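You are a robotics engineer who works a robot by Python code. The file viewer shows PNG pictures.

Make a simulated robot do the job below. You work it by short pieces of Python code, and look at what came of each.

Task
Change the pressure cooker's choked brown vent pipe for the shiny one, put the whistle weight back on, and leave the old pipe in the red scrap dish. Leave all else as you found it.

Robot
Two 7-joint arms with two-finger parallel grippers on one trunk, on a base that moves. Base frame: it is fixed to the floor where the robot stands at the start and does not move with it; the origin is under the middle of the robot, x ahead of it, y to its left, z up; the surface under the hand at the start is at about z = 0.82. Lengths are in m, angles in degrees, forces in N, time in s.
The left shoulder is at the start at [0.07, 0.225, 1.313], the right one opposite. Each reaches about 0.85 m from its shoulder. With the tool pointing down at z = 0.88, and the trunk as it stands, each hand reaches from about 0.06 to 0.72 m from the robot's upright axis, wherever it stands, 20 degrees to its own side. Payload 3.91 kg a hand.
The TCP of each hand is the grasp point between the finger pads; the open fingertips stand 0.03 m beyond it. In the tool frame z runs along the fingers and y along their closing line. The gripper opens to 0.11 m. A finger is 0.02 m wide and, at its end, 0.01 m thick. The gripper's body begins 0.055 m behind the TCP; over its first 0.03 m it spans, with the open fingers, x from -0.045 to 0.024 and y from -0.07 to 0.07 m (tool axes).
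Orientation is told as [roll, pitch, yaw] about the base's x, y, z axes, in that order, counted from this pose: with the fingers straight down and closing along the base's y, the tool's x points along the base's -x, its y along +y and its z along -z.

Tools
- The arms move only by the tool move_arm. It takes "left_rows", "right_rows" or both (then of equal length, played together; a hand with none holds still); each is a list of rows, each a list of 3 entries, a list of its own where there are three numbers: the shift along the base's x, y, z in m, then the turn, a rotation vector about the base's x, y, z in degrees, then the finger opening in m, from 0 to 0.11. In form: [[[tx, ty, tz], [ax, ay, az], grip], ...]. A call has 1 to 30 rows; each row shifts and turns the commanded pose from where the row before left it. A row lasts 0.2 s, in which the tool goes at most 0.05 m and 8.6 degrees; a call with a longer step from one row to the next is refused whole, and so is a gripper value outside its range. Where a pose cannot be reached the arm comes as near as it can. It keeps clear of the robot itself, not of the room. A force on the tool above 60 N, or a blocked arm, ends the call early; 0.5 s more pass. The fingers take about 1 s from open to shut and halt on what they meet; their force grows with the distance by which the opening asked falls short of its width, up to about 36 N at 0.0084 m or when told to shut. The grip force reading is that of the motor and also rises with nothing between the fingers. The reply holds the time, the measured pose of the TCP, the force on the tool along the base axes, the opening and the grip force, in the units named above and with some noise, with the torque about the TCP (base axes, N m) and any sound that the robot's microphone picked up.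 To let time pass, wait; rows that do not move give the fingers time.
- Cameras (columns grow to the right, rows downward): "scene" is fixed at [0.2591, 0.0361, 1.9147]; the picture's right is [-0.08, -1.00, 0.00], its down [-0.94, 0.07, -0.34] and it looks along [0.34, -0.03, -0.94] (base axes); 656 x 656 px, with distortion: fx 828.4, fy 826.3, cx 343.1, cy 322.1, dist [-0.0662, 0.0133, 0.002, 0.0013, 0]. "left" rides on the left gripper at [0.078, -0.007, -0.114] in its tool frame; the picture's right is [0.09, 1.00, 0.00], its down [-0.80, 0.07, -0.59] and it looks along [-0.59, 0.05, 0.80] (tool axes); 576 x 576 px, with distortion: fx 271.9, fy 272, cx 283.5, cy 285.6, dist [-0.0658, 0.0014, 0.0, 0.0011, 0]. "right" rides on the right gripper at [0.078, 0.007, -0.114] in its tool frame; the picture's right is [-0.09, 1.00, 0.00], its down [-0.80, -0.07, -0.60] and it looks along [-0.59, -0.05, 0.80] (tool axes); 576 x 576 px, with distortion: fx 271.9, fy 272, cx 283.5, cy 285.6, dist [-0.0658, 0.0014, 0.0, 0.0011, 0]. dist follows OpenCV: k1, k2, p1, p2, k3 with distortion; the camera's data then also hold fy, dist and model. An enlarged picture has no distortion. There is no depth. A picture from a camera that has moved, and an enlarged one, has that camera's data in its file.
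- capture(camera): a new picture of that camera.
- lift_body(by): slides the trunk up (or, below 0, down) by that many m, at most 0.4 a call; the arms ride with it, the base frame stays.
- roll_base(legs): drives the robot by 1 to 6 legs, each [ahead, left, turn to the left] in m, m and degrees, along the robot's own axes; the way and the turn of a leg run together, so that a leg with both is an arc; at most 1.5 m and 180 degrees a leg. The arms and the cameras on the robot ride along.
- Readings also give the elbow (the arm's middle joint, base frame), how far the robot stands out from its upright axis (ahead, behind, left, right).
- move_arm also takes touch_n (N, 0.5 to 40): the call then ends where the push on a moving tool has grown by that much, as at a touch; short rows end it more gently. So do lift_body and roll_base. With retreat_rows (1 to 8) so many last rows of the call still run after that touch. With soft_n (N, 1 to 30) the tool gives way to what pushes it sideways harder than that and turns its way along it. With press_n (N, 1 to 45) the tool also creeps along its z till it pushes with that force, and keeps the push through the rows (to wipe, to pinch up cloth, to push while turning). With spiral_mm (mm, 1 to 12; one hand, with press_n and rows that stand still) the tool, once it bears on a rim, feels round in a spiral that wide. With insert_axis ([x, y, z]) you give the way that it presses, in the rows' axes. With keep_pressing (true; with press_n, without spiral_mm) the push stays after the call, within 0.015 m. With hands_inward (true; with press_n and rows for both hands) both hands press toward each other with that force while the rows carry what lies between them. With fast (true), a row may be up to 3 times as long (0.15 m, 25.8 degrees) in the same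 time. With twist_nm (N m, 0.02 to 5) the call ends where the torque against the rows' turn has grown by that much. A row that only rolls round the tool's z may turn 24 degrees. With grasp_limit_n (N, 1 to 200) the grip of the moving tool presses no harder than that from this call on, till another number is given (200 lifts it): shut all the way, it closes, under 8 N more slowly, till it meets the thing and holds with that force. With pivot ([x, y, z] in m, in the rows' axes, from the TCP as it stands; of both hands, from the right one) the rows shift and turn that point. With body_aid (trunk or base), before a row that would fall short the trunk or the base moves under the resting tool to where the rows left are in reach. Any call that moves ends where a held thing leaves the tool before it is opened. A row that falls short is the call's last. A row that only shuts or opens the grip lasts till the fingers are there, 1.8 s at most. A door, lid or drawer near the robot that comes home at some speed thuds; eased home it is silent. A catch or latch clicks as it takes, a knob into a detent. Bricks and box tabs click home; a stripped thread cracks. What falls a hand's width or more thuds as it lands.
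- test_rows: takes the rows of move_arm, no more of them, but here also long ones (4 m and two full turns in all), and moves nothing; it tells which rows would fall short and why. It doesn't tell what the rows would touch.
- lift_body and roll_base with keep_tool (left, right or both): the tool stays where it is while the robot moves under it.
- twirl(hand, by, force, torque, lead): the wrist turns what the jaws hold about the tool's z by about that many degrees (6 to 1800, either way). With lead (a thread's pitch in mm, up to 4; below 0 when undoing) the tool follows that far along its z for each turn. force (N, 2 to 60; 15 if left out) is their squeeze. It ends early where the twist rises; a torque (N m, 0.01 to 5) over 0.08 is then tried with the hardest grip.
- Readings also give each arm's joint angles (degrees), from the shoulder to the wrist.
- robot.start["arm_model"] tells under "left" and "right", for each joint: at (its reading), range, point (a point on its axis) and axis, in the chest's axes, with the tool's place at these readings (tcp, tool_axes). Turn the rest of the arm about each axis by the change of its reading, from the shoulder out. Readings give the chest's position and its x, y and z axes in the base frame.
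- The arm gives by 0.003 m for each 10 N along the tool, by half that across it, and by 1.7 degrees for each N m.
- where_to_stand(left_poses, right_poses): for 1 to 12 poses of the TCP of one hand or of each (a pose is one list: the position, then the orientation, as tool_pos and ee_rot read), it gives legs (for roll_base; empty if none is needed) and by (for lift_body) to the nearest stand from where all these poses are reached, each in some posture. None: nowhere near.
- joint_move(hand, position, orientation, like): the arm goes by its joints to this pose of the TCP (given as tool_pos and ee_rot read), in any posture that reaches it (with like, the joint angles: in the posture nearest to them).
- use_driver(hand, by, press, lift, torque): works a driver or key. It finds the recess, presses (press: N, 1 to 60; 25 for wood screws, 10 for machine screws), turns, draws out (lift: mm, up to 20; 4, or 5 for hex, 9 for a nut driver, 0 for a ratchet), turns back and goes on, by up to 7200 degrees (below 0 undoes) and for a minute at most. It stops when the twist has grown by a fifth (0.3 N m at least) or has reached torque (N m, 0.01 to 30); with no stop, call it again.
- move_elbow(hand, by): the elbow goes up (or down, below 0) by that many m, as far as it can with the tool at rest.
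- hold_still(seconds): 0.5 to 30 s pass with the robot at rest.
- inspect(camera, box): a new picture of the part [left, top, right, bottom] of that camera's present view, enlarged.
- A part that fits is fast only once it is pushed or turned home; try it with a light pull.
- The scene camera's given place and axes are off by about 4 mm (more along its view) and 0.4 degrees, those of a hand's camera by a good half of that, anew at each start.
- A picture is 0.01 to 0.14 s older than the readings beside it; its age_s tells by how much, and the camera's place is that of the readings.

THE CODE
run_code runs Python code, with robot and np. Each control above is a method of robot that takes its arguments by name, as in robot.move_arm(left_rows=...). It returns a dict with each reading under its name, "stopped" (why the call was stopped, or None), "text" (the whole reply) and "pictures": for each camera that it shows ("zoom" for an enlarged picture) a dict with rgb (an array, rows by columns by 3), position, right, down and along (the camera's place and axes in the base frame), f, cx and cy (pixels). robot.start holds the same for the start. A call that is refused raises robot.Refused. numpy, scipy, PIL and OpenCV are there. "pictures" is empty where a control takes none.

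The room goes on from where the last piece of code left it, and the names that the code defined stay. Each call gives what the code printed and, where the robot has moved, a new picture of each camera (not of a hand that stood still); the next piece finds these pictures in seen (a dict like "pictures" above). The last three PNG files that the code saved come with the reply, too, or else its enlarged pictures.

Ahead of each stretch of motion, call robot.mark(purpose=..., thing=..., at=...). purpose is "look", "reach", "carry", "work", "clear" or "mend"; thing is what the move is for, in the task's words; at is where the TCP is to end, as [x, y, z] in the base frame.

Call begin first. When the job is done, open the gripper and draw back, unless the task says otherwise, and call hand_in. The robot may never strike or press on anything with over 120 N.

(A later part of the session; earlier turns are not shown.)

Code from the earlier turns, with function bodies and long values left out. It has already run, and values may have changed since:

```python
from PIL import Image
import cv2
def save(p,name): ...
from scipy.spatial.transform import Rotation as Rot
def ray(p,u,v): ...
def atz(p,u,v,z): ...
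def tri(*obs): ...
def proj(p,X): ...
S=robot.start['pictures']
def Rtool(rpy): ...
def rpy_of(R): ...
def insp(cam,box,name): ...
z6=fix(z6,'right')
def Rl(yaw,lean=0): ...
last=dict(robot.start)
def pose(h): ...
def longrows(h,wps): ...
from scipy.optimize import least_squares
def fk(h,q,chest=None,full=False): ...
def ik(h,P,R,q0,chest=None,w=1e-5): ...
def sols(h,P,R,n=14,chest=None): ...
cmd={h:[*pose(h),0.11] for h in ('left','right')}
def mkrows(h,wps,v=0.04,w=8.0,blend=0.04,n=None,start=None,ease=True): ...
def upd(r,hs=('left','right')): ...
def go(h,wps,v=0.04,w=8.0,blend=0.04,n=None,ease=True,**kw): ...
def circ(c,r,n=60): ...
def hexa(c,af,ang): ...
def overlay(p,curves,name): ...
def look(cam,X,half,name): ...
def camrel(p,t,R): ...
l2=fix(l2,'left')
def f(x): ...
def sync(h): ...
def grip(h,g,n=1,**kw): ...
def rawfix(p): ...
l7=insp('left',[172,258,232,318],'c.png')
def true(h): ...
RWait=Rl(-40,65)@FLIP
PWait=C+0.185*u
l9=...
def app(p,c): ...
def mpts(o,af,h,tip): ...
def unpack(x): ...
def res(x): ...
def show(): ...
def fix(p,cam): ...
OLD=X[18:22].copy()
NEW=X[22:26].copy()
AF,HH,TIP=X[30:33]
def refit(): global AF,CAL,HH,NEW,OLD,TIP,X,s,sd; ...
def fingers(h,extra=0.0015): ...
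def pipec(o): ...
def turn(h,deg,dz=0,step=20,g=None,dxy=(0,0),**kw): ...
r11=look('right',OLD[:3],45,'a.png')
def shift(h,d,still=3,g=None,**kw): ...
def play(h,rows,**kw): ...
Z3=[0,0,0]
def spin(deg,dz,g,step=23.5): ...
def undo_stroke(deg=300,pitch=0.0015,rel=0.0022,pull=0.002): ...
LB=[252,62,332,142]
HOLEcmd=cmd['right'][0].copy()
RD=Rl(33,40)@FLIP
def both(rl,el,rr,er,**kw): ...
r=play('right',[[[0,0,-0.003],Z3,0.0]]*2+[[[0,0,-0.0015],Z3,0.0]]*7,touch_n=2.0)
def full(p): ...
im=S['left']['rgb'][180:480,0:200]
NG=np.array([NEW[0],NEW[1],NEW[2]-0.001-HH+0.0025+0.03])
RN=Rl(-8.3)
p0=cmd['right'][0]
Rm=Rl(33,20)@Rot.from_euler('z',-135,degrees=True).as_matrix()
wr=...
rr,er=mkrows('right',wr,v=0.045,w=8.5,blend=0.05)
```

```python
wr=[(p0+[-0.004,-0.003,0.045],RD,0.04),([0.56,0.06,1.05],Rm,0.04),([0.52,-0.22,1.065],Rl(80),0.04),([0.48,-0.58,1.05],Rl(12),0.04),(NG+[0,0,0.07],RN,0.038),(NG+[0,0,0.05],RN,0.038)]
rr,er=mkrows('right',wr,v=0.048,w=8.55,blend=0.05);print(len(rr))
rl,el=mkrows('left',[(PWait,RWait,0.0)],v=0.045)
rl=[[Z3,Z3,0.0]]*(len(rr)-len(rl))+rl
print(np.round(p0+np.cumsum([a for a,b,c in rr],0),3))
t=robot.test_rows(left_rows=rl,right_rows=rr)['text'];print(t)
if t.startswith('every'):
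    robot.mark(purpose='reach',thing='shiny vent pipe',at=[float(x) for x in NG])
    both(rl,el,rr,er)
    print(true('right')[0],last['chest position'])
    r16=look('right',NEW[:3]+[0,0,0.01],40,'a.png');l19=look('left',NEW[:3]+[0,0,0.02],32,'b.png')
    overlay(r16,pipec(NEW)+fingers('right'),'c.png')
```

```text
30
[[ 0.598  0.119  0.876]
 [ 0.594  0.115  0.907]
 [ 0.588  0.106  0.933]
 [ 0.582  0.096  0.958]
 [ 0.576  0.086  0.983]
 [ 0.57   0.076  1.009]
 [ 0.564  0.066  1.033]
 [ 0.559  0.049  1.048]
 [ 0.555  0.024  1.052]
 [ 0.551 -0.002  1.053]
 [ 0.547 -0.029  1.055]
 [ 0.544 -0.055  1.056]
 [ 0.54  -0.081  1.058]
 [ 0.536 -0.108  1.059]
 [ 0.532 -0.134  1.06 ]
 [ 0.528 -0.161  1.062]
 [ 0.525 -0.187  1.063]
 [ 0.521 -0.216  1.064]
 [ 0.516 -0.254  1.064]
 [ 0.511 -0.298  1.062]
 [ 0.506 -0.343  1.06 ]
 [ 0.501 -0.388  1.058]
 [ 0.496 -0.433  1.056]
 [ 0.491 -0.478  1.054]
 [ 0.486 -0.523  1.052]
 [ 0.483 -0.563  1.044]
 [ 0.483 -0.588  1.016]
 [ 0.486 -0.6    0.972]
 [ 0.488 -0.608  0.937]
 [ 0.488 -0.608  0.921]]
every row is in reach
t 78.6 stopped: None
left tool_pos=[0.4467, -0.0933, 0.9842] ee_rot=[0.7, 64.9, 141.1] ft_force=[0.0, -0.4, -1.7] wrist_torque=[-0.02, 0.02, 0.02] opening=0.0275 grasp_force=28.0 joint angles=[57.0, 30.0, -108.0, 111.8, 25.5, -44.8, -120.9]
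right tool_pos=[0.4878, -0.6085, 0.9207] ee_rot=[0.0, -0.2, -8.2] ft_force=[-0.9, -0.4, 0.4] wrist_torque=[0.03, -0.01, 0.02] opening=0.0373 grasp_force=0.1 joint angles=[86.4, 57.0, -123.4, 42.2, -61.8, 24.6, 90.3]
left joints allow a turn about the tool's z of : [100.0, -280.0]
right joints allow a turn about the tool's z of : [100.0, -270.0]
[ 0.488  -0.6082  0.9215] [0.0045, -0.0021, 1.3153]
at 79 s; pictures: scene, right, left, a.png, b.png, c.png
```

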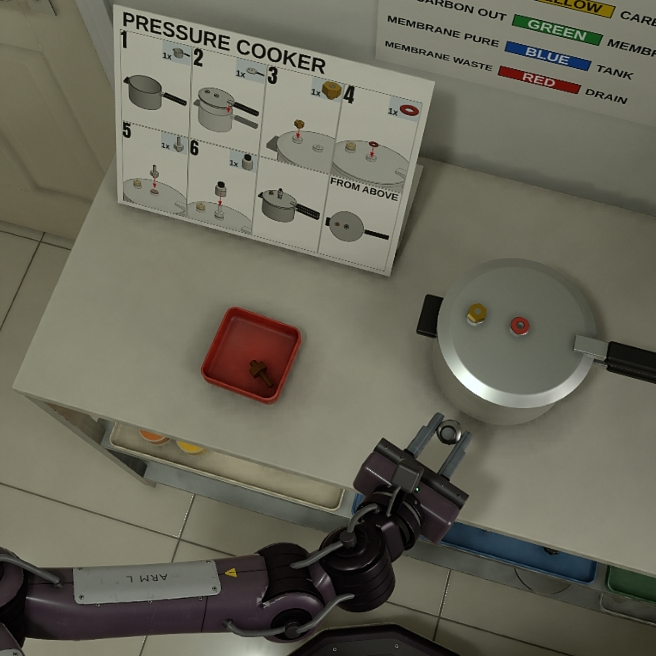

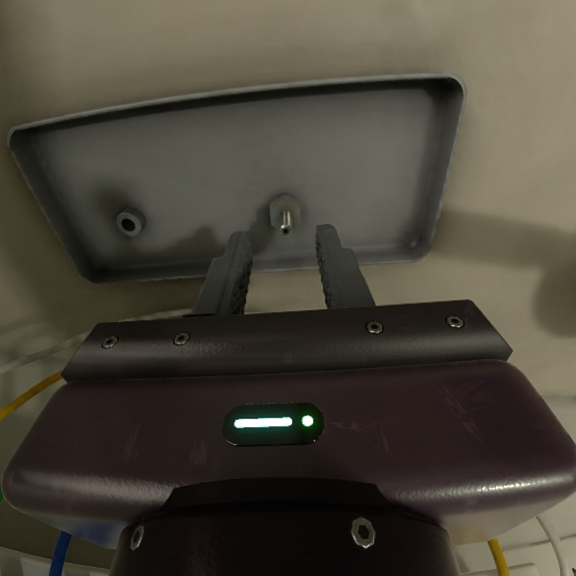

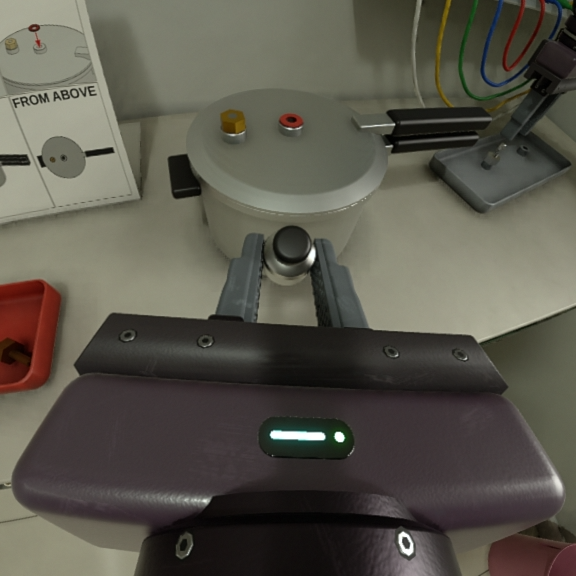

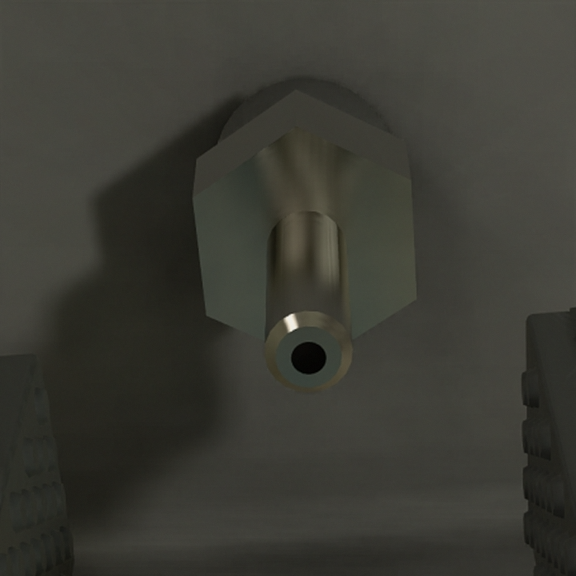

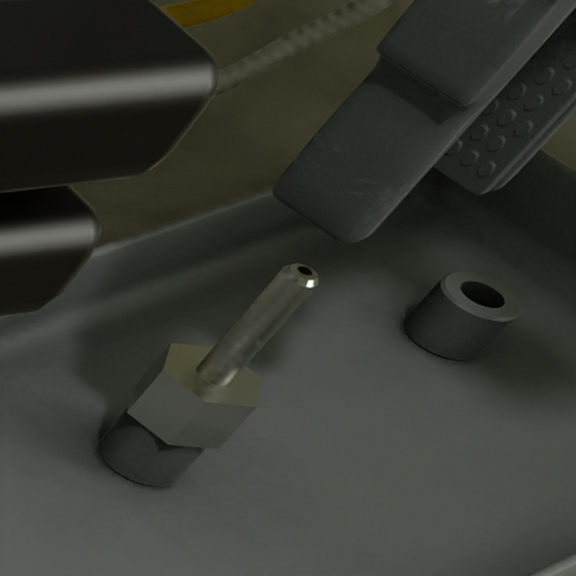

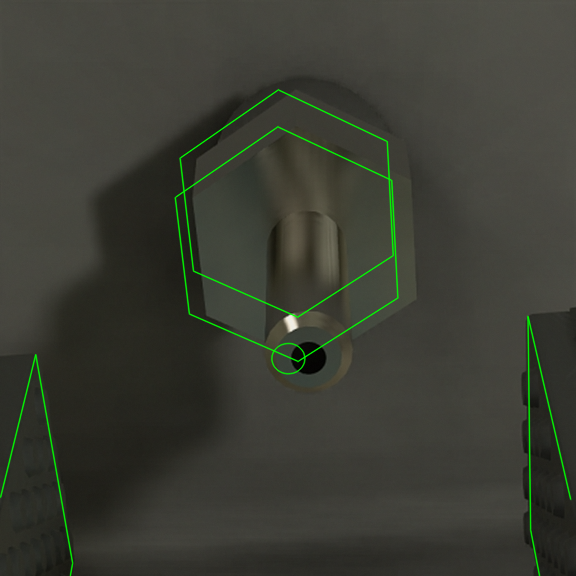

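```python
def fitpipe(p,top,bot,tip,tilt=False):
    t,R=p['t'],p['R']
    def f(x):
        a=np.radians(x[3]+60*np.arange(6));r=AF/np.sqrt(3)
        T=np.stack([r*np.cos(a),r*np.sin(a),0*a],1);Q=Rot.from_rotvec([x[4],x[5],0],degrees=True).as_matrix();out=[]
        for M,pts in ((T,top),(T+[0,0,HH],bot),(np.array([[0,0,-TIP]]),tip)):
            uv=proj(p,(M@Q.T+x[:3])@R.T+t)
            for q in pts:
                d=uv-q;out+=list(d[np.argmin((d**2).sum(1))])
        return out+list(x[4:6]*(0.01 if tilt else 100))
    best=None
    for z in (0.02,0.07):
        o,d=ray(p,*tip[0]);o=R.T@(o-t);d=R.T@d;c=o+d*(z-TIP-o[2])/d[2]
        s=least_squares(f,[c[0],c[1],z,0,0,0],x_scale=[1e-3]*3+[1]*3)
        if best is None or s.cost<best.cost: best=s
    return best.x,np.std(best.fun)
print(fitpipe(r11,[(271,162),(154,238),(170,364),(409,346),(403,219)],[(272,110),(161,183),(397,165)],[(285,456)]))
for tl in (False,True): print(fitpipe(r16,[(297,126),(193,198),(207,316),(417,298),(411,180)],[(297,89),(198,158),(406,141)],[(308,358)],tl))
t,R=r16['t'],r16['R']
for nm,o in (('tip',((l19,305,271),(r16,308,358))),('finger',((l19,478,195),(r16,35,354)))):
    P,e=tri(*o);print(nm,R.T@(P-t),e)
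```

```text
(array([ 0.0023,  0.0003,  0.0184,  0.0066,  0.0008, -0.0005]), np.float64(0.6959378754774957))
(array([ 0.0008,  0.0017,  0.07  , -0.0211, -0.0004, -0.0003]), np.float64(0.41229527262439075))
(array([ 0.0009,  0.0017,  0.0699, -0.0772, -0.1128, -0.1387]), np.float64(0.3600149704989512))
tip [0.0013 0.0017 0.0433] [0.0001, 0.0001]
finger [ 0.0122 -0.0192  0.0249] [0.0002, 0.0002]
at 79 s; pictures: none, as the robot has not moved
```

```python
NG=cmd['right'][0]+R@np.array([-0.0010,0.0014,0.0516]);print(NG)
robot.mark(purpose='reach',thing='shiny vent pipe',at=[float(x) for x in NG])
go('right',[(NG,None,0.032)],v=0.012)
RB=[238,200,328,290]
r17=insp('right',RB,'a.png');l20=look('left',NEW[:3]+[0,0,0.01],32,'b.png')
```

```text
[ 0.4891 -0.6069  0.8691]
t 81.1 stopped: None
right tool_pos=[0.4885, -0.606, 0.8692] ee_rot=[-0.2, 0.2, -8.2] ft_force=[0.5, 1.0, 0.5] wrist_torque=[0.02, -0.04, 0.01] opening=0.0315 grasp_force=0.2 joint angles=[76.5, 50.9, -122.3, 33.0, -55.9, 28.7, 92.0]
right joints allow a turn about the tool's z of : [100.0, -280.0]
at 81 s; pictures: scene, right, a.png, b.png
```

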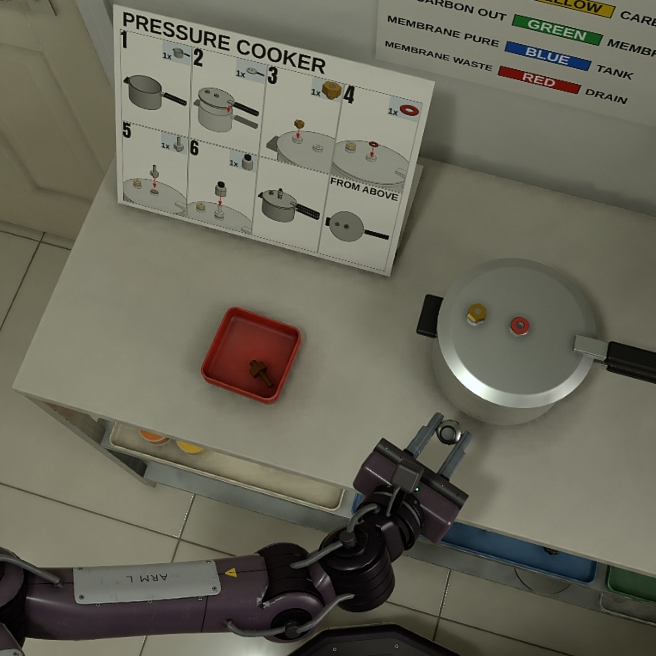

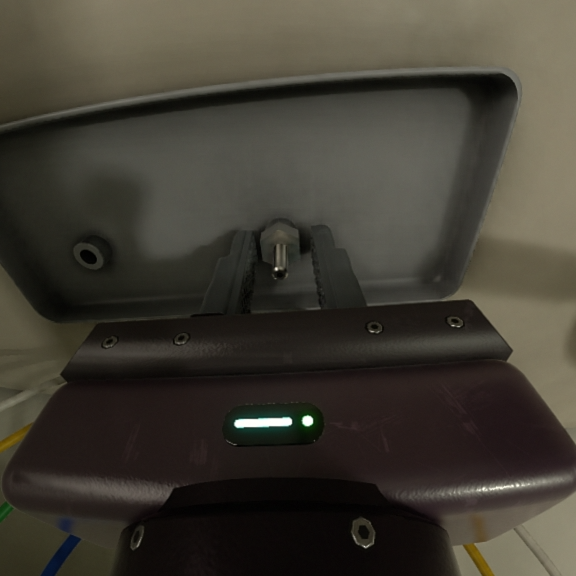

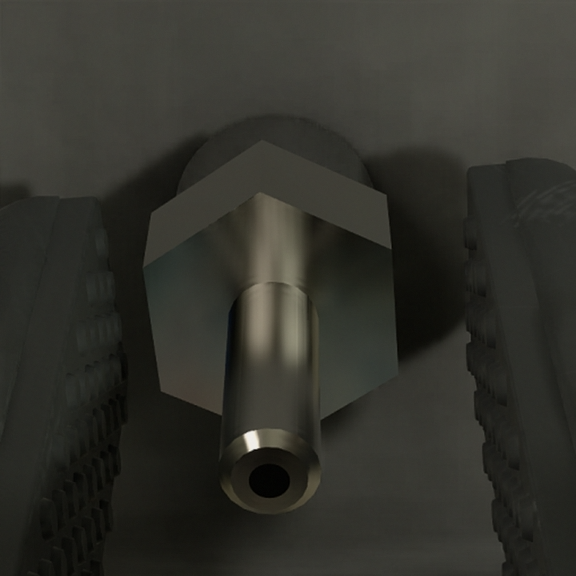

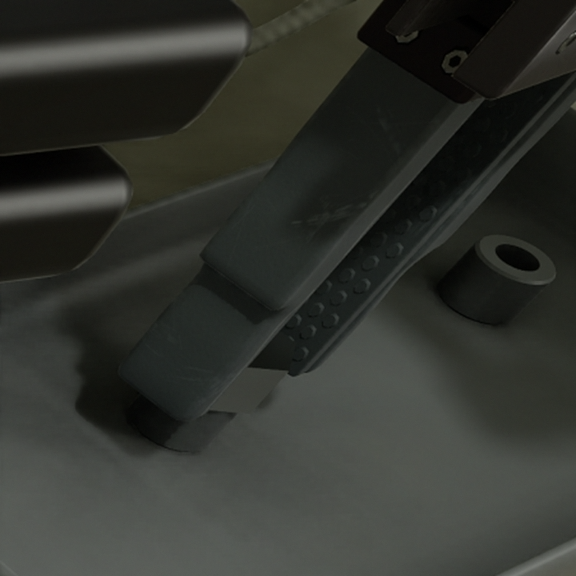

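```python
x,e=fitpipe(r17,[(261,192),(143,266),(161,391),(399,375),(392,250)],[(262,140),(151,212),(386,195)],[(268,480)]);print(x,e)
R=r17['R']
play('right',[[R@np.array([0,-0.001,0]),Z3,0.028]])
r18=insp('right',RB,'a.png')
```

```text
[ 0.0016 -0.0014  0.0194  0.3833 -0.0009 -0.0018] 1.085799774577132
t 81.8 stopped: None
right tool_pos=[0.4878, -0.6078, 0.8695] ee_rot=[-0.1, 0.3, -8.2] ft_force=[0.3, 0.0, -0.4] wrist_torque=[0.02, 0.05, 0.01] opening=0.0285 grasp_force=0.1 joint angles=[76.3, 50.4, -122.7, 31.9, -55.9, 29.5, 91.7]
right joints allow a turn about the tool's z of : [100.0, -280.0]
at 82 s; pictures: scene, right, a.png
```

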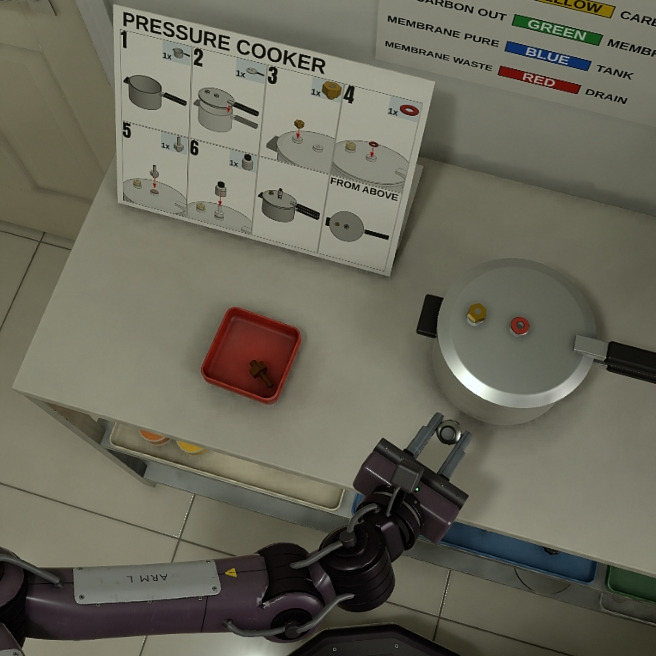

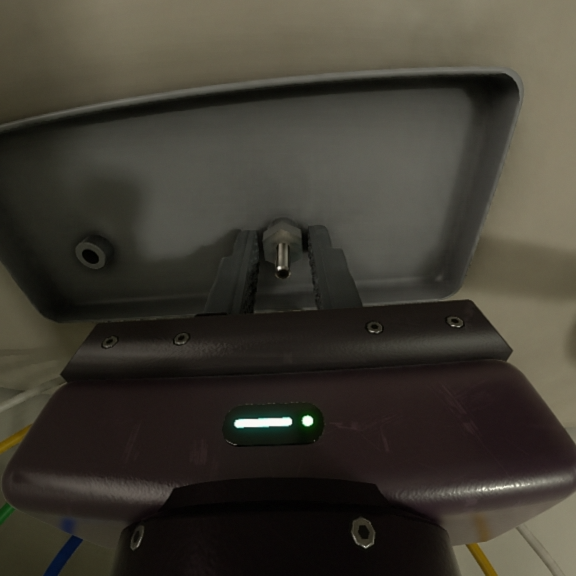

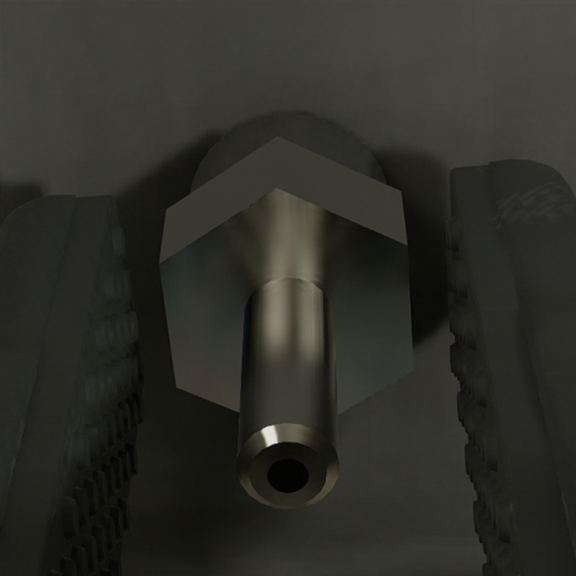

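```python
grip('right',0.0)
r19=insp('right',RB,'a.png')
if 0.022<last['right_opening']<0.025 and last['right_grasp_force']>30:
    robot.mark(purpose='carry',thing='shiny vent pipe',at=[float(x) for x in HOLEcmd])
    r=play('right',[[[0,0,d],Z3,0.0] for d in (0.002,0.003,0.004,0.005,0.005)],touch_n=6)
    r20=insp('right',RB,'b.png');l20=look('left',NEW[:3]+[0,0,0.01],32,'c.png')
```

```text
t 82.6 stopped: None
right tool_pos=[0.4879, -0.6074, 0.8696] ee_rot=[-0.1, -0.1, -8.2] ft_force=[0.5, 0.9, -0.2] wrist_torque=[-0.01, 0.02, 0.01] opening=0.0234 grasp_force=36.4 joint angles=[76.5, 51.2, -122.1, 33.2, -55.6, 28.6, 91.8]
left_mean force : [-0.02, -0.1, -1.17]
right_mean force : [0.04, 0.16, 0.09]
right joints allow a turn about the tool's z of : [100.0, -280.0]
t 84.0 stopped: None
right tool_pos=[0.4883, -0.608, 0.8884] ee_rot=[0.0, -0.2, -8.2] ft_force=[-0.4, 0.2, 0.1] wrist_torque=[0.01, 0.01, -0.04] opening=0.0234 grasp_force=35.6 joint angles=[80.0, 54.0, -121.3, 37.4, -58.3, 26.0, 90.9]
right joints allow a turn about the tool's z of : [120.0, -280.0]
at 84 s; pictures: scene, right, a.png, b.png, c.png
```

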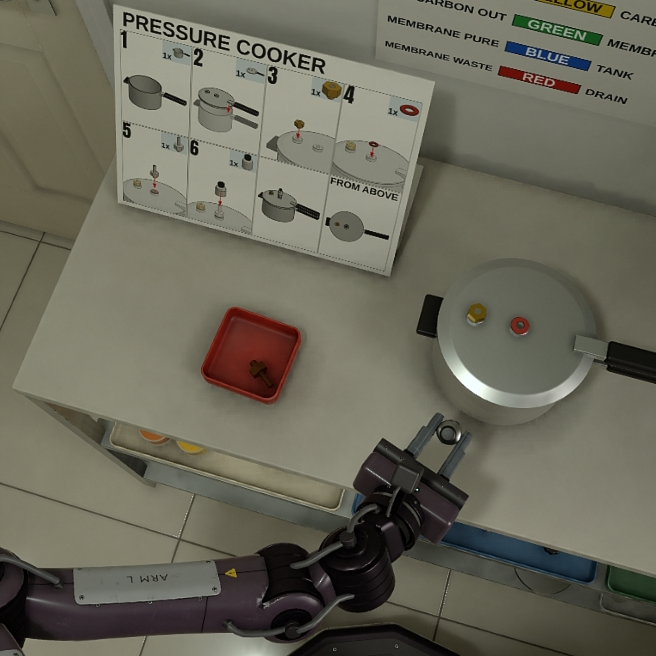

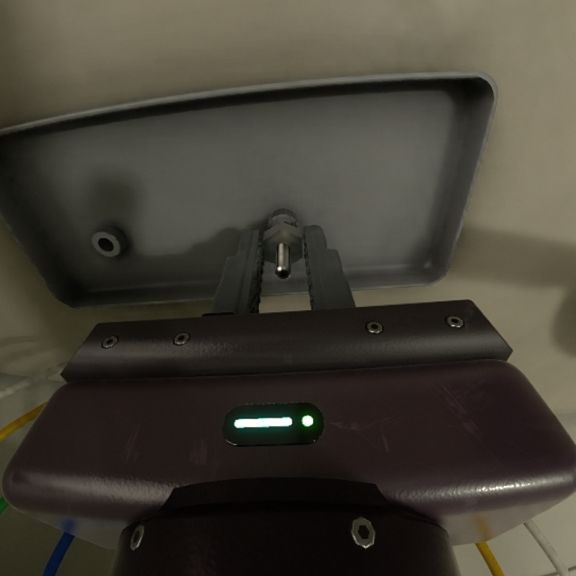

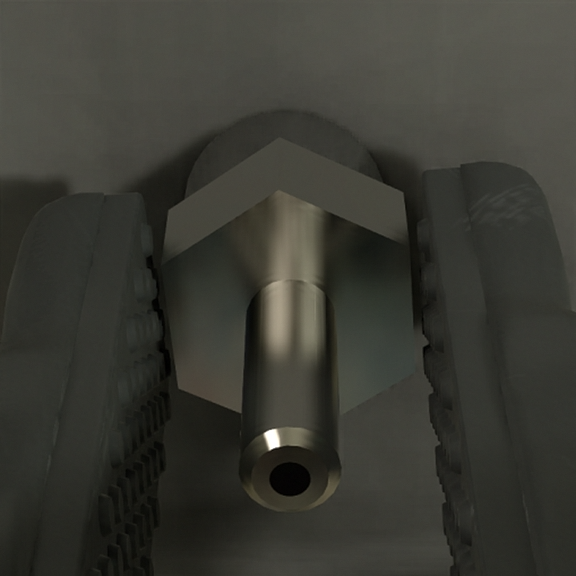

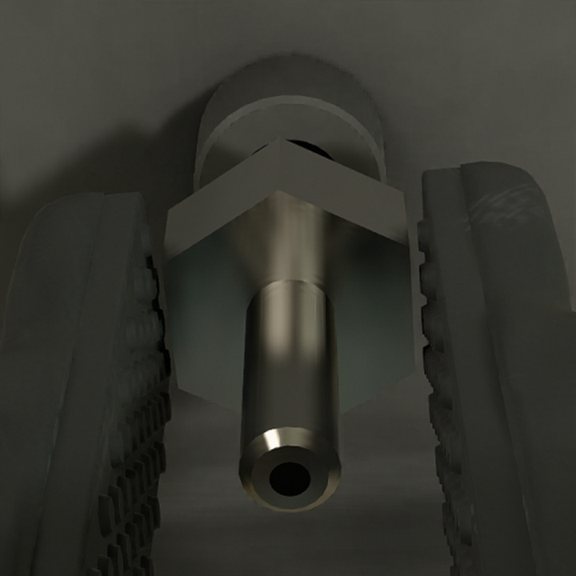

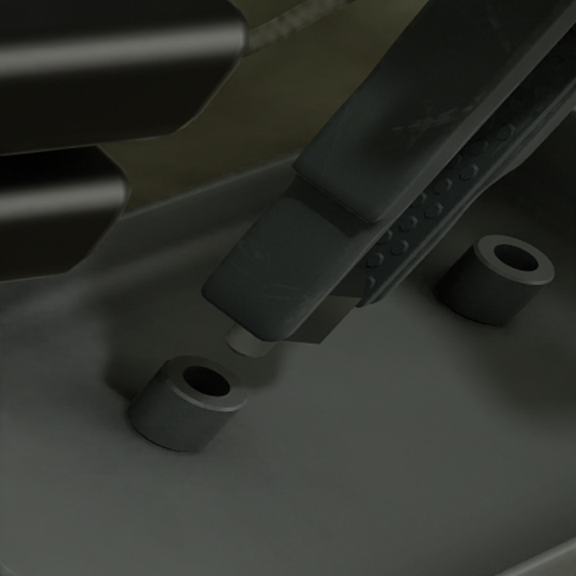

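```python
p0=cmd['right'][0];HV=np.array([HOLEcmd[0],HOLEcmd[1],1.010])
wr=[(p0+[0,0,0.05],RN,0.0),(p0+[-0.005,0.01,0.17],Rl(35),0.0),([0.53,-0.42,1.07],Rl(140),0.0),(HV+[0,0,0.055],Rl(258),0.0),(HV+[0,0,0.012],Rl(279.3),0.0),(HV,Rl(279.3),0.0)]
rr,er=mkrows('right',wr,v=0.03,w=13,blend=0.04);print(len(rr))
t=robot.test_rows(right_rows=rr)['text'];print(t)
if t.startswith('every'):
    robot.mark(purpose='carry',thing='shiny vent pipe',at=[float(x) for x in HOLEcmd])
    r=upd(robot.move_arm(right_rows=rr,fast=True),('right',));cmd['right']=er if not r['stopped'] else [*pose('right'),0.0]
    l21=insp('left',LB,'b.png');r21=insp('right',RB,'a.png');s6=look('scene',OLD[:3],32,'c.png')
    print(true('right')[0])
```

```text
27
every row is in reach
t 90.4 stopped: None
right tool_pos=[0.5887, -0.2136, 1.0111] ee_rot=[0.2, 0.1, -80.7] ft_force=[0.2, -0.1, 0.1] wrist_torque=[-0.01, 0.0, -0.03] opening=0.0234 grasp_force=36.2 joint angles=[106.7, 25.2, -129.4, 73.4, -62.6, 23.1, -140.6]
right joints allow a turn about the tool's z of : [320.0, -40.0]
[ 0.589  -0.2164  1.0127]
at 90 s; pictures: scene, right, b.png, a.png, c.png
```

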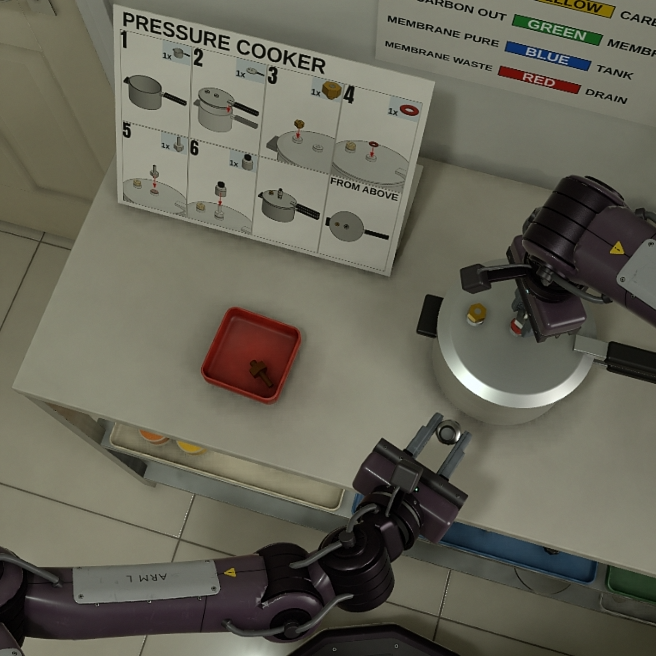

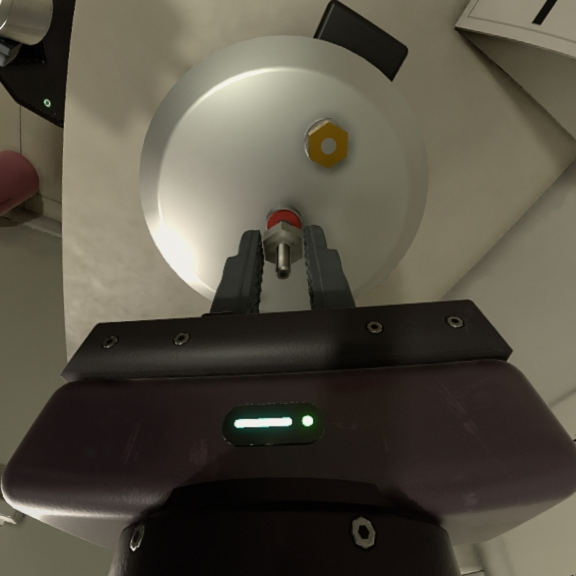

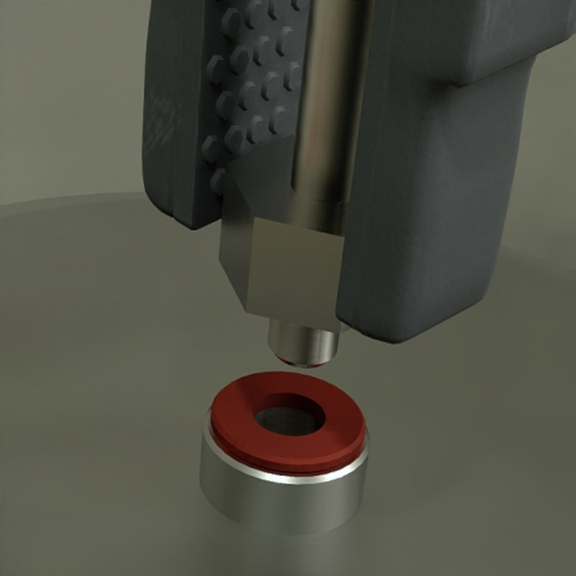

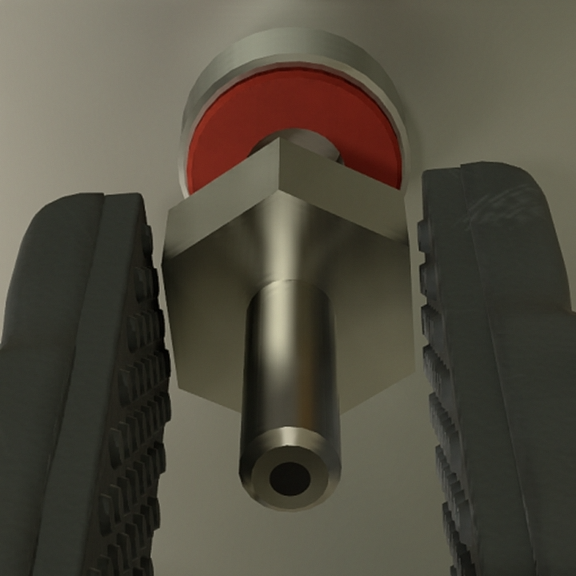

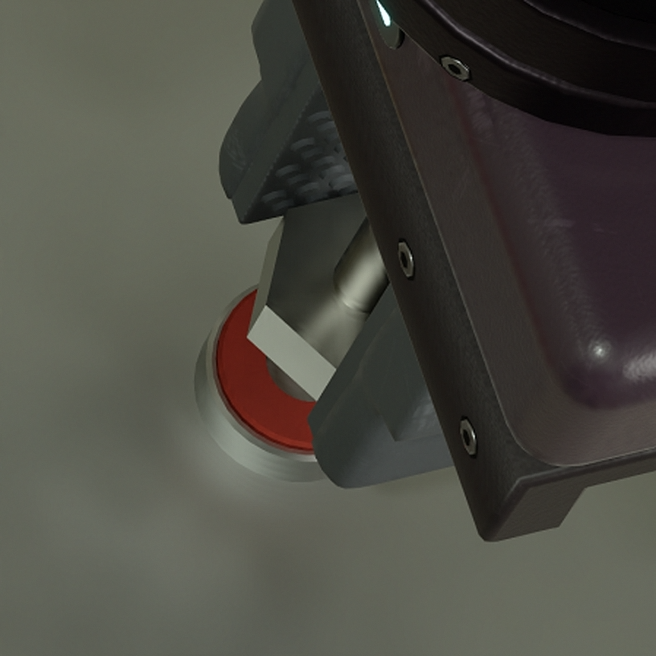

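```python
def redmask(p):
    a=p['rgb'].astype(float);return (a[...,0]>1.9*a[...,1]+4)&(a[...,0]>35)
def edgepts(p,c,angs,r0,r1,want):
    a=cv2.GaussianBlur(p['rgb'].astype(np.float32),(0,0),0.8);m=a[...,0]-1.45*a[...,1]-3;out=[]
    for t in np.radians(angs):
        rs=np.arange(r0,r1,0.25);xs=(c[0]+rs*np.cos(t)).astype(np.float32);ys=(c[1]-rs*np.sin(t)).astype(np.float32)
        v=cv2.remap(m,xs[None],ys[None],cv2.INTER_LINEAR)[0]>0
        i=np.where(v)[0]
        if len(i): i=i[0] if want=='in' else i[-1];out.append((float(xs[i]),float(ys[i])))
    return out
def fitcirc(obs,x0):
    s=least_squares(lambda x:[np.linalg.norm(atz(p,u,v,x[2])[:2]-x[:2])-x[3] for p,pts in obs for u,v in pts],x0,x_scale=1e-3,gtol=1e-15);return s.x,np.std(s.fun)
def fithex(obs,x0):
    def f(x):
        M=mpts(x,AF,HH,TIP);out=[]
        for p,k,pts in obs:
            uv=proj(p,M[k])
            for q in pts:
                d=uv-q;out+=list(d[np.argmin((d**2).sum(1))])
        return out
    s=least_squares(f,x0,x_scale=[1e-3]*3+[1]);return s.x,np.std(s.fun)
def tie(pl,ul,pr,ur):
    P,e=tri((pl,*ul),(pr,*ur));o,d=ray(pr,*ur);Q=o+d*((P-o)@d);q=dict(pr);q['position']=pr['position']+2*(P-Q);return q,2*P-Q
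rq,P=tie(l21,(246,308),r21,(279,137));print(P)
inr=edgepts(r21,(293,178),range(35,146,10),42,70,'in');print(np.round(inr,1).tolist())
hole,e=fitcirc([(l21,[(253,412),(326,415),(289,392),(289,436),(263,429),(315,430),(264,398),(314,399)]),(rq,inr)],[0.589,-0.214,0.962,0.005]);print(hole,e)
hx,e=fithex([(l21,'bot',[(246,308),(219,259)]),(l21,'top',[(253,216),(224,166)]),(rq,'bot',[(279,137),(404,192),(168,209)]),(rq,'top',[(280,190),(409,246),(161,264),(179,389),(416,372)]),(rq,'tip',[(290,479)])],[P[0]+0.002,P[1]-0.0123,P[2]+0.011,9.3]);print(hx,e)
print('offset',hx[:3]-hole[:3]-[0,0,HH])
overlay(l21,pipec(hx)+[circ(hole[:3],hole[3]),circ([hx[0],hx[1],hole[2]],0.0047),circ(hx[:3]-[0,0,HH+0.007],0.0047)],'a.png')
overlay(rq,pipec(hx)+[circ(hole[:3],hole[3])],'b.png')
```

```text
[ 0.5874 -0.2027  0.9798]
[[335.8, 148.0], [329.6, 141.4], [322.4, 136.0], [314.6, 131.8], [306.0, 129.5], [297.3, 128.4], [288.7, 128.7], [280.3, 130.7], [272.3, 133.6], [264.9, 137.9], [258.7, 143.7], [252.9, 149.9]]
[ 0.5899 -0.2147  0.9618  0.0053] 0.0001750017429477327
[ 0.5894 -0.2153  0.9907  9.0889] 2.0242783657732346
offset [-0.0005 -0.0006  0.0178]
at 90 s; pictures: a.png, b.png
```

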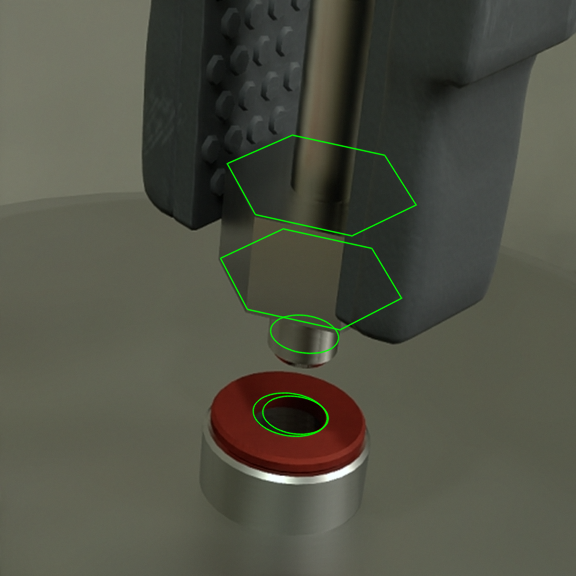

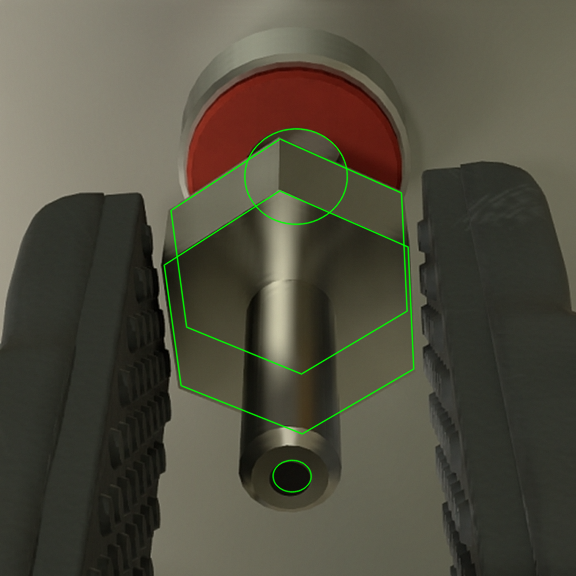

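```python
play('right',[[[0.00015,0.00015,-0.0035],Z3,0.0],[[0.00015,0.00015,-0.003],Z3,0.0]])
l22=insp('left',LB,'b.png');r22=insp('right',RB,'a.png');s7=look('scene',OLD[:3],32,'c.png')
```

```text
t 91.1 stopped: None
right tool_pos=[0.5875, -0.2131, 1.004] ee_rot=[0.1, 0.1, -80.8] ft_force=[-0.8, -0.8, -0.7] wrist_torque=[-0.03, -0.01, 0.0] opening=0.0234 grasp_force=36.4 joint angles=[106.0, 25.1, -129.4, 73.4, -62.0, 22.6, -140.3]
right joints allow a turn about the tool's z of : [320.0, -40.0]
at 91 s; pictures: scene, right, b.png, a.png, c.png
```

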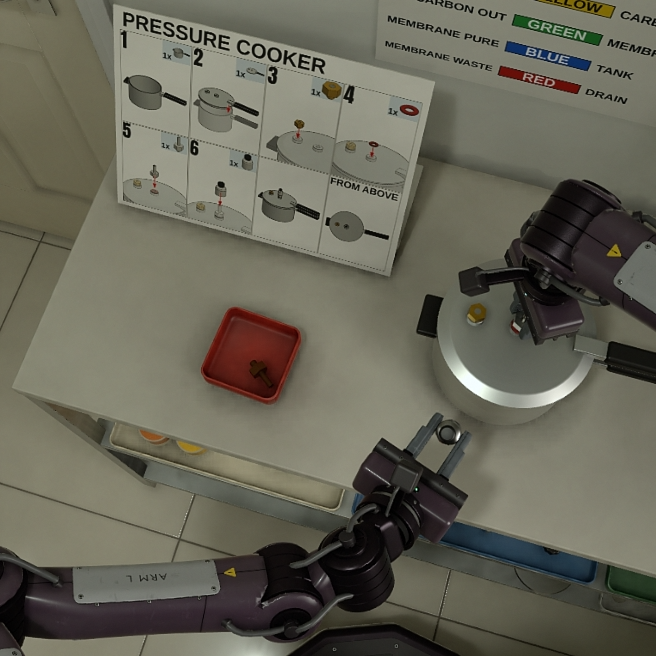

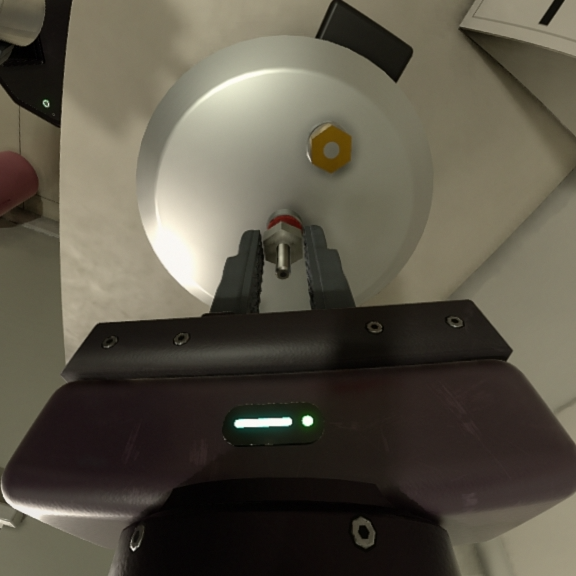

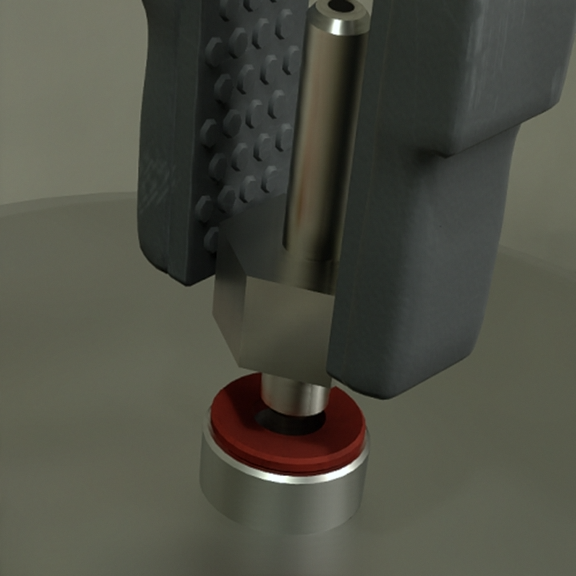

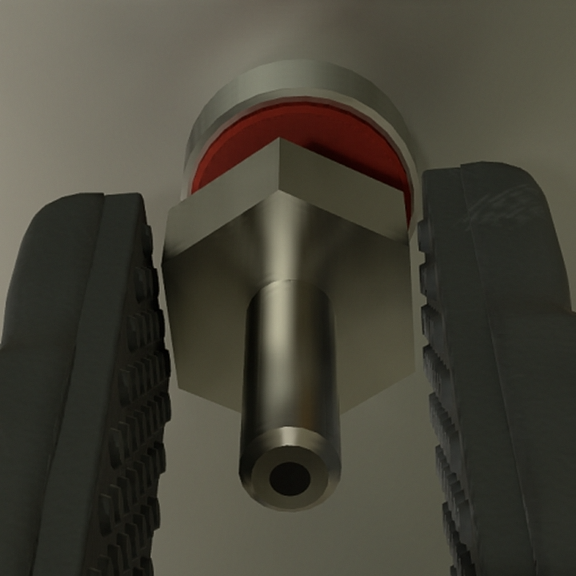

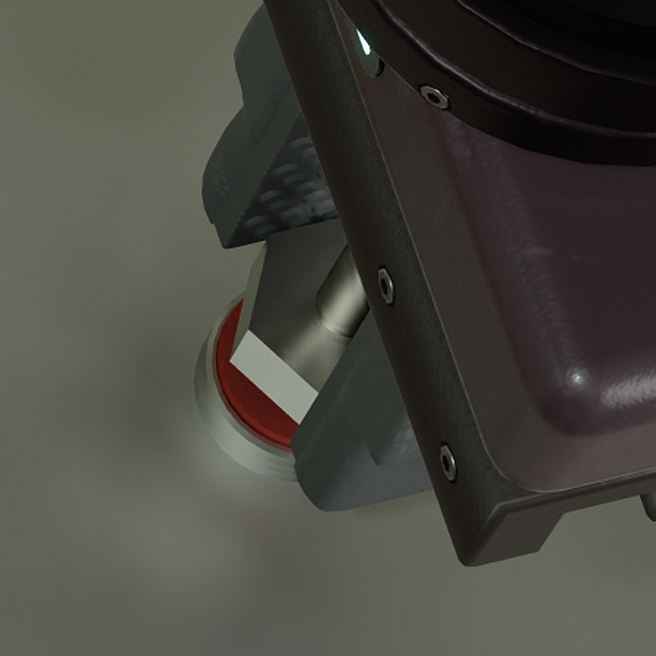

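```python
play('right',[[[0.0009,-0.0002,-0.001],Z3,0.0]])
l22=insp('left',LB,'b.png');r22=insp('right',RB,'a.png');s7=look('scene',OLD[:3],32,'c.png')
```

```text
t 91.6 stopped: None
right tool_pos=[0.5898, -0.2143, 1.0027] ee_rot=[0.1, 0.1, -80.8] ft_force=[0.4, -0.2, 0.5] wrist_torque=[-0.01, 0.02, 0.02] opening=0.0234 grasp_force=36.1 joint angles=[105.7, 24.8, -129.5, 72.7, -62.0, 22.7, -140.5]
right joints allow a turn about the tool's z of : [320.0, -40.0]
at 92 s; pictures: scene, b.png, a.png, c.png
```

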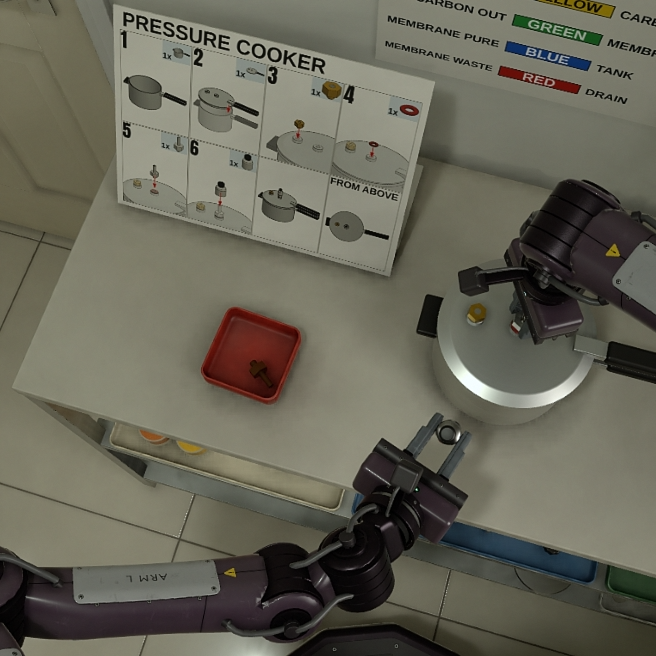

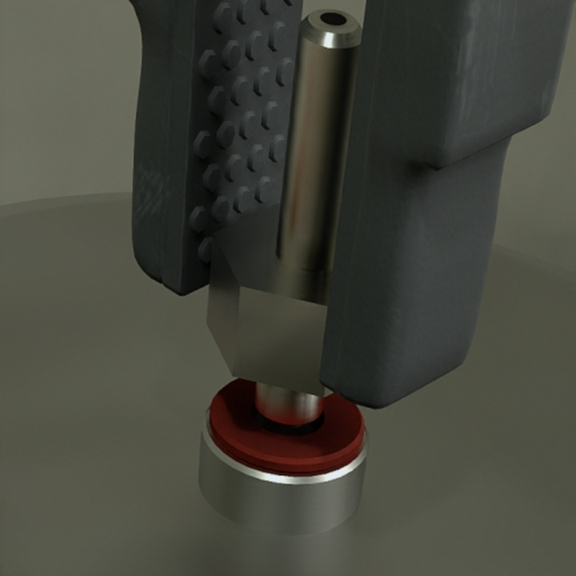

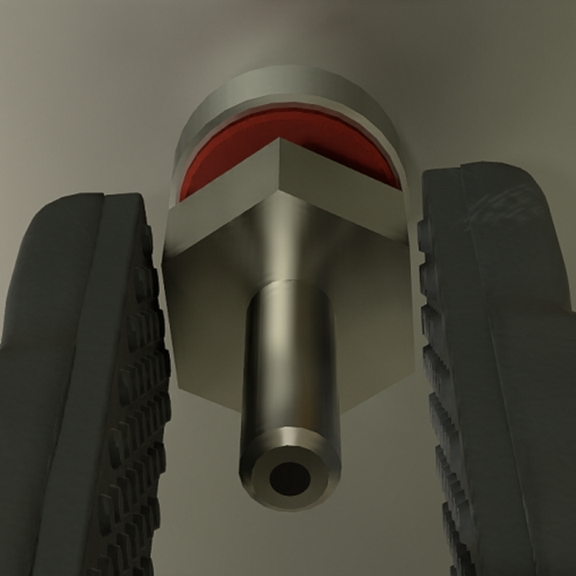

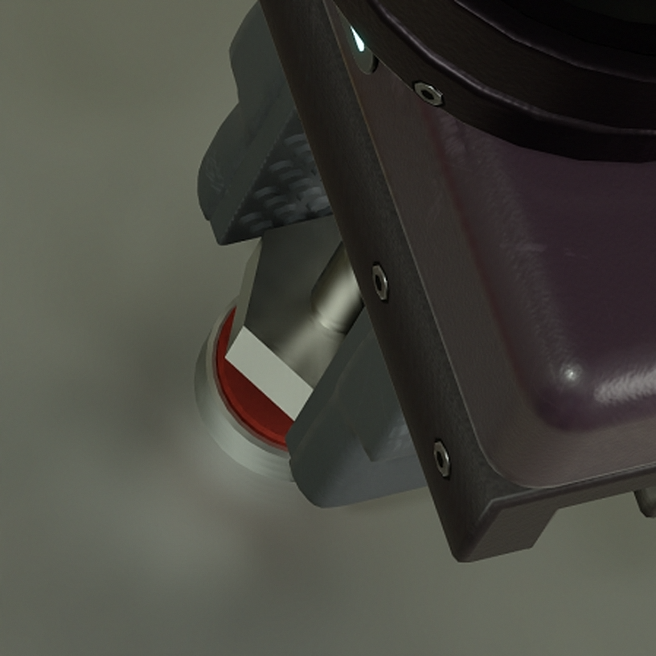

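```python
c0=[cmd['right'][0].copy(),cmd['right'][1].copy()];print(c0[0])
r=play('right',[[[0,0,-0.001],Z3,0.0]]*3+[[[0,0,-0.0005],Z3,0.0]]*6,touch_n=3)
cmd['right'][1]=c0[1]
l23=insp('left',LB,'b.png');r23=insp('right',RB,'a.png');s8=look('scene',OLD[:3],32,'c.png')
```

```text
[ 0.5905 -0.213   1.0025]
t 93.3 stopped: stopped in row 6 (right hand): the force on the tool changed by as much as was asked; the commanded pose now lies on the row's line, as far along as the tool got
right tool_pos=[0.5887, -0.2122, 0.9995] ee_rot=[0.0, 0.1, -80.8] ft_force=[-1.7, 0.0, -0.3] wrist_torque=[0.02, -0.03, 0.01] opening=0.0234 grasp_force=35.7 joint angles=[105.3, 24.6, -129.6, 72.3, -61.8, 22.8, -140.6]
right joints allow a turn about the tool's z of : [320.0, -40.0]
stopped in row 6 (right hand) : the force on the tool changed by as much as was asked; the commanded pose now lies on the row's line, as far along as the tool got
at 93 s; pictures: scene, b.png, a.png, c.png
```

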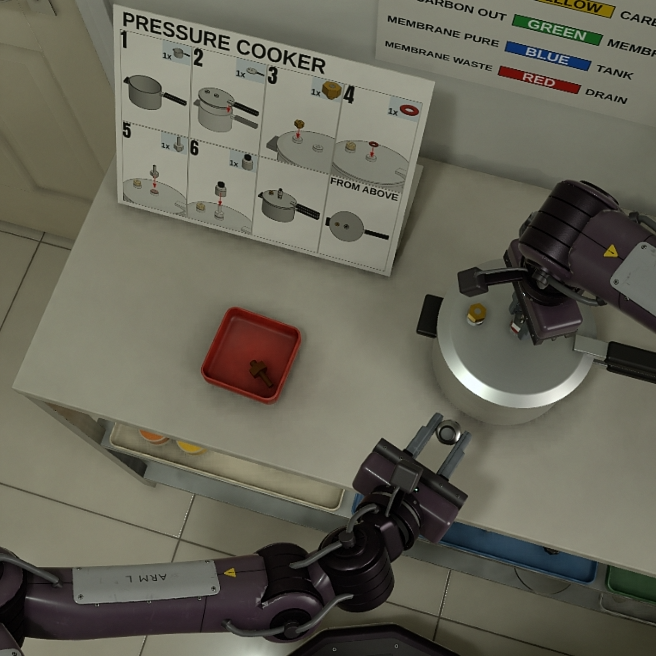

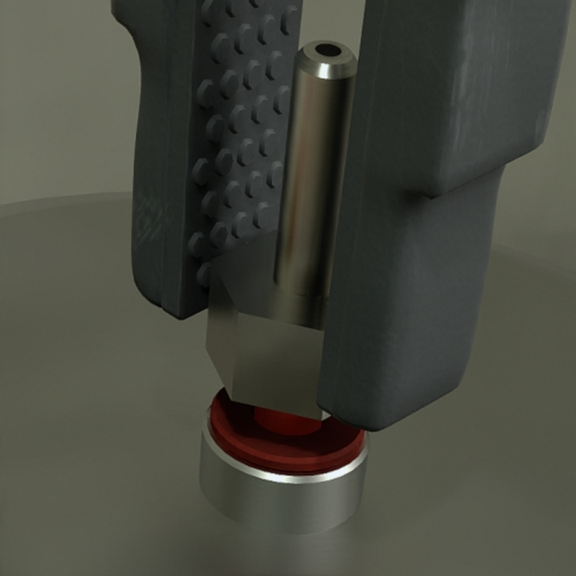

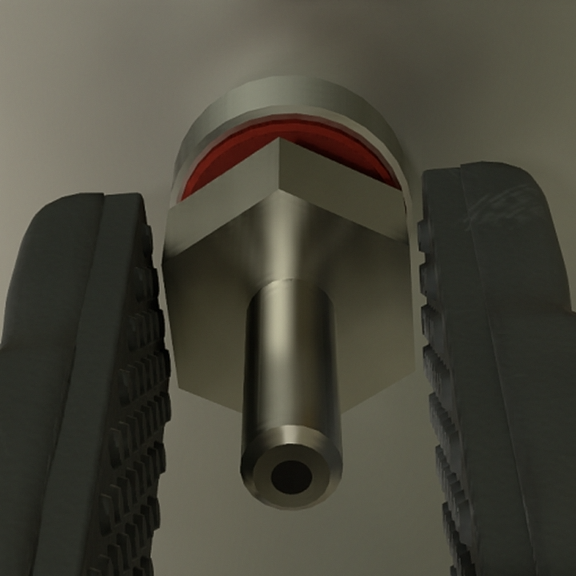

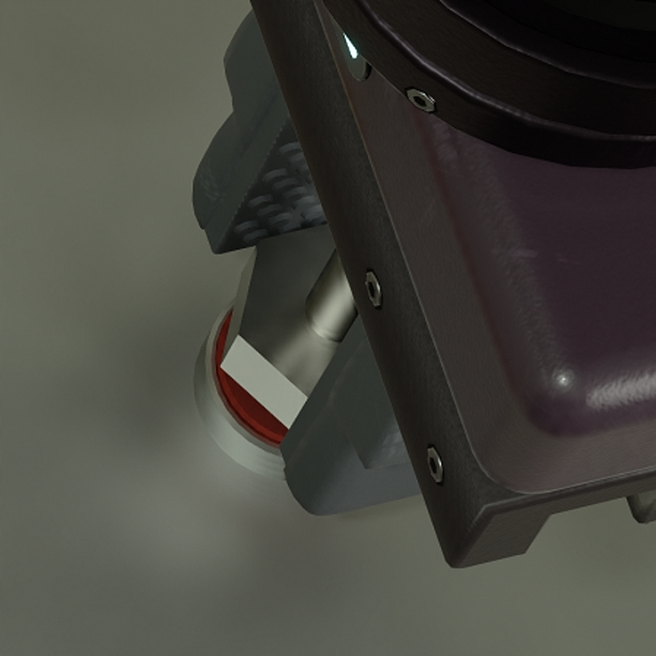

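```python
robot.mark(purpose='work',thing='shiny vent pipe',at=[float(HOLEcmd[0]),float(HOLEcmd[1]),0.993])
rows=[[Z3,Z3,0.0]]+[[Z3,[0,0,-10],0.0]]*2+[[Z3,[0,0,-20],0.0]]*14
r=play('right',rows,press_n=5,twist_nm=0.25)
print(r['text'][:200])
l24=insp('left',LB,'b.png');r24=insp('right',RB,'a.png');s4=insp('scene',[405,220,655,470],'c.png')
```

```text
t 97.2 stopped: None
right tool_pos=[0.5897, -0.2138, 0.999] ee_rot=[0.0, 0.3, -20.8] ft_force=[-2.9, -0.6, 4.7] wrist_torque=[0.0, 0.05, -0.01] opening=0.0234 grasp_force=36.0 joint angles=[84.9, 29.6, -90.7, 63.0, -85.1, -2.4, 144.2]
right joints allow a turn about the tool's z of : [20.0, -340.0]
t: 97.2
left_tool_pos: [0.4443, -0.094, 0.9843]
left_ee_rot: [0.7, 64.8, 141.1]
left_ft_force: [0.6, -0.5, -0.6]
left_wrist_torque: [0.0, 0.03, 0.02]
left_opening: 0.0275
left_grasp_force: 28.3
left_j
at 97 s; pictures: scene, right, b.png, a.png, c.png
```

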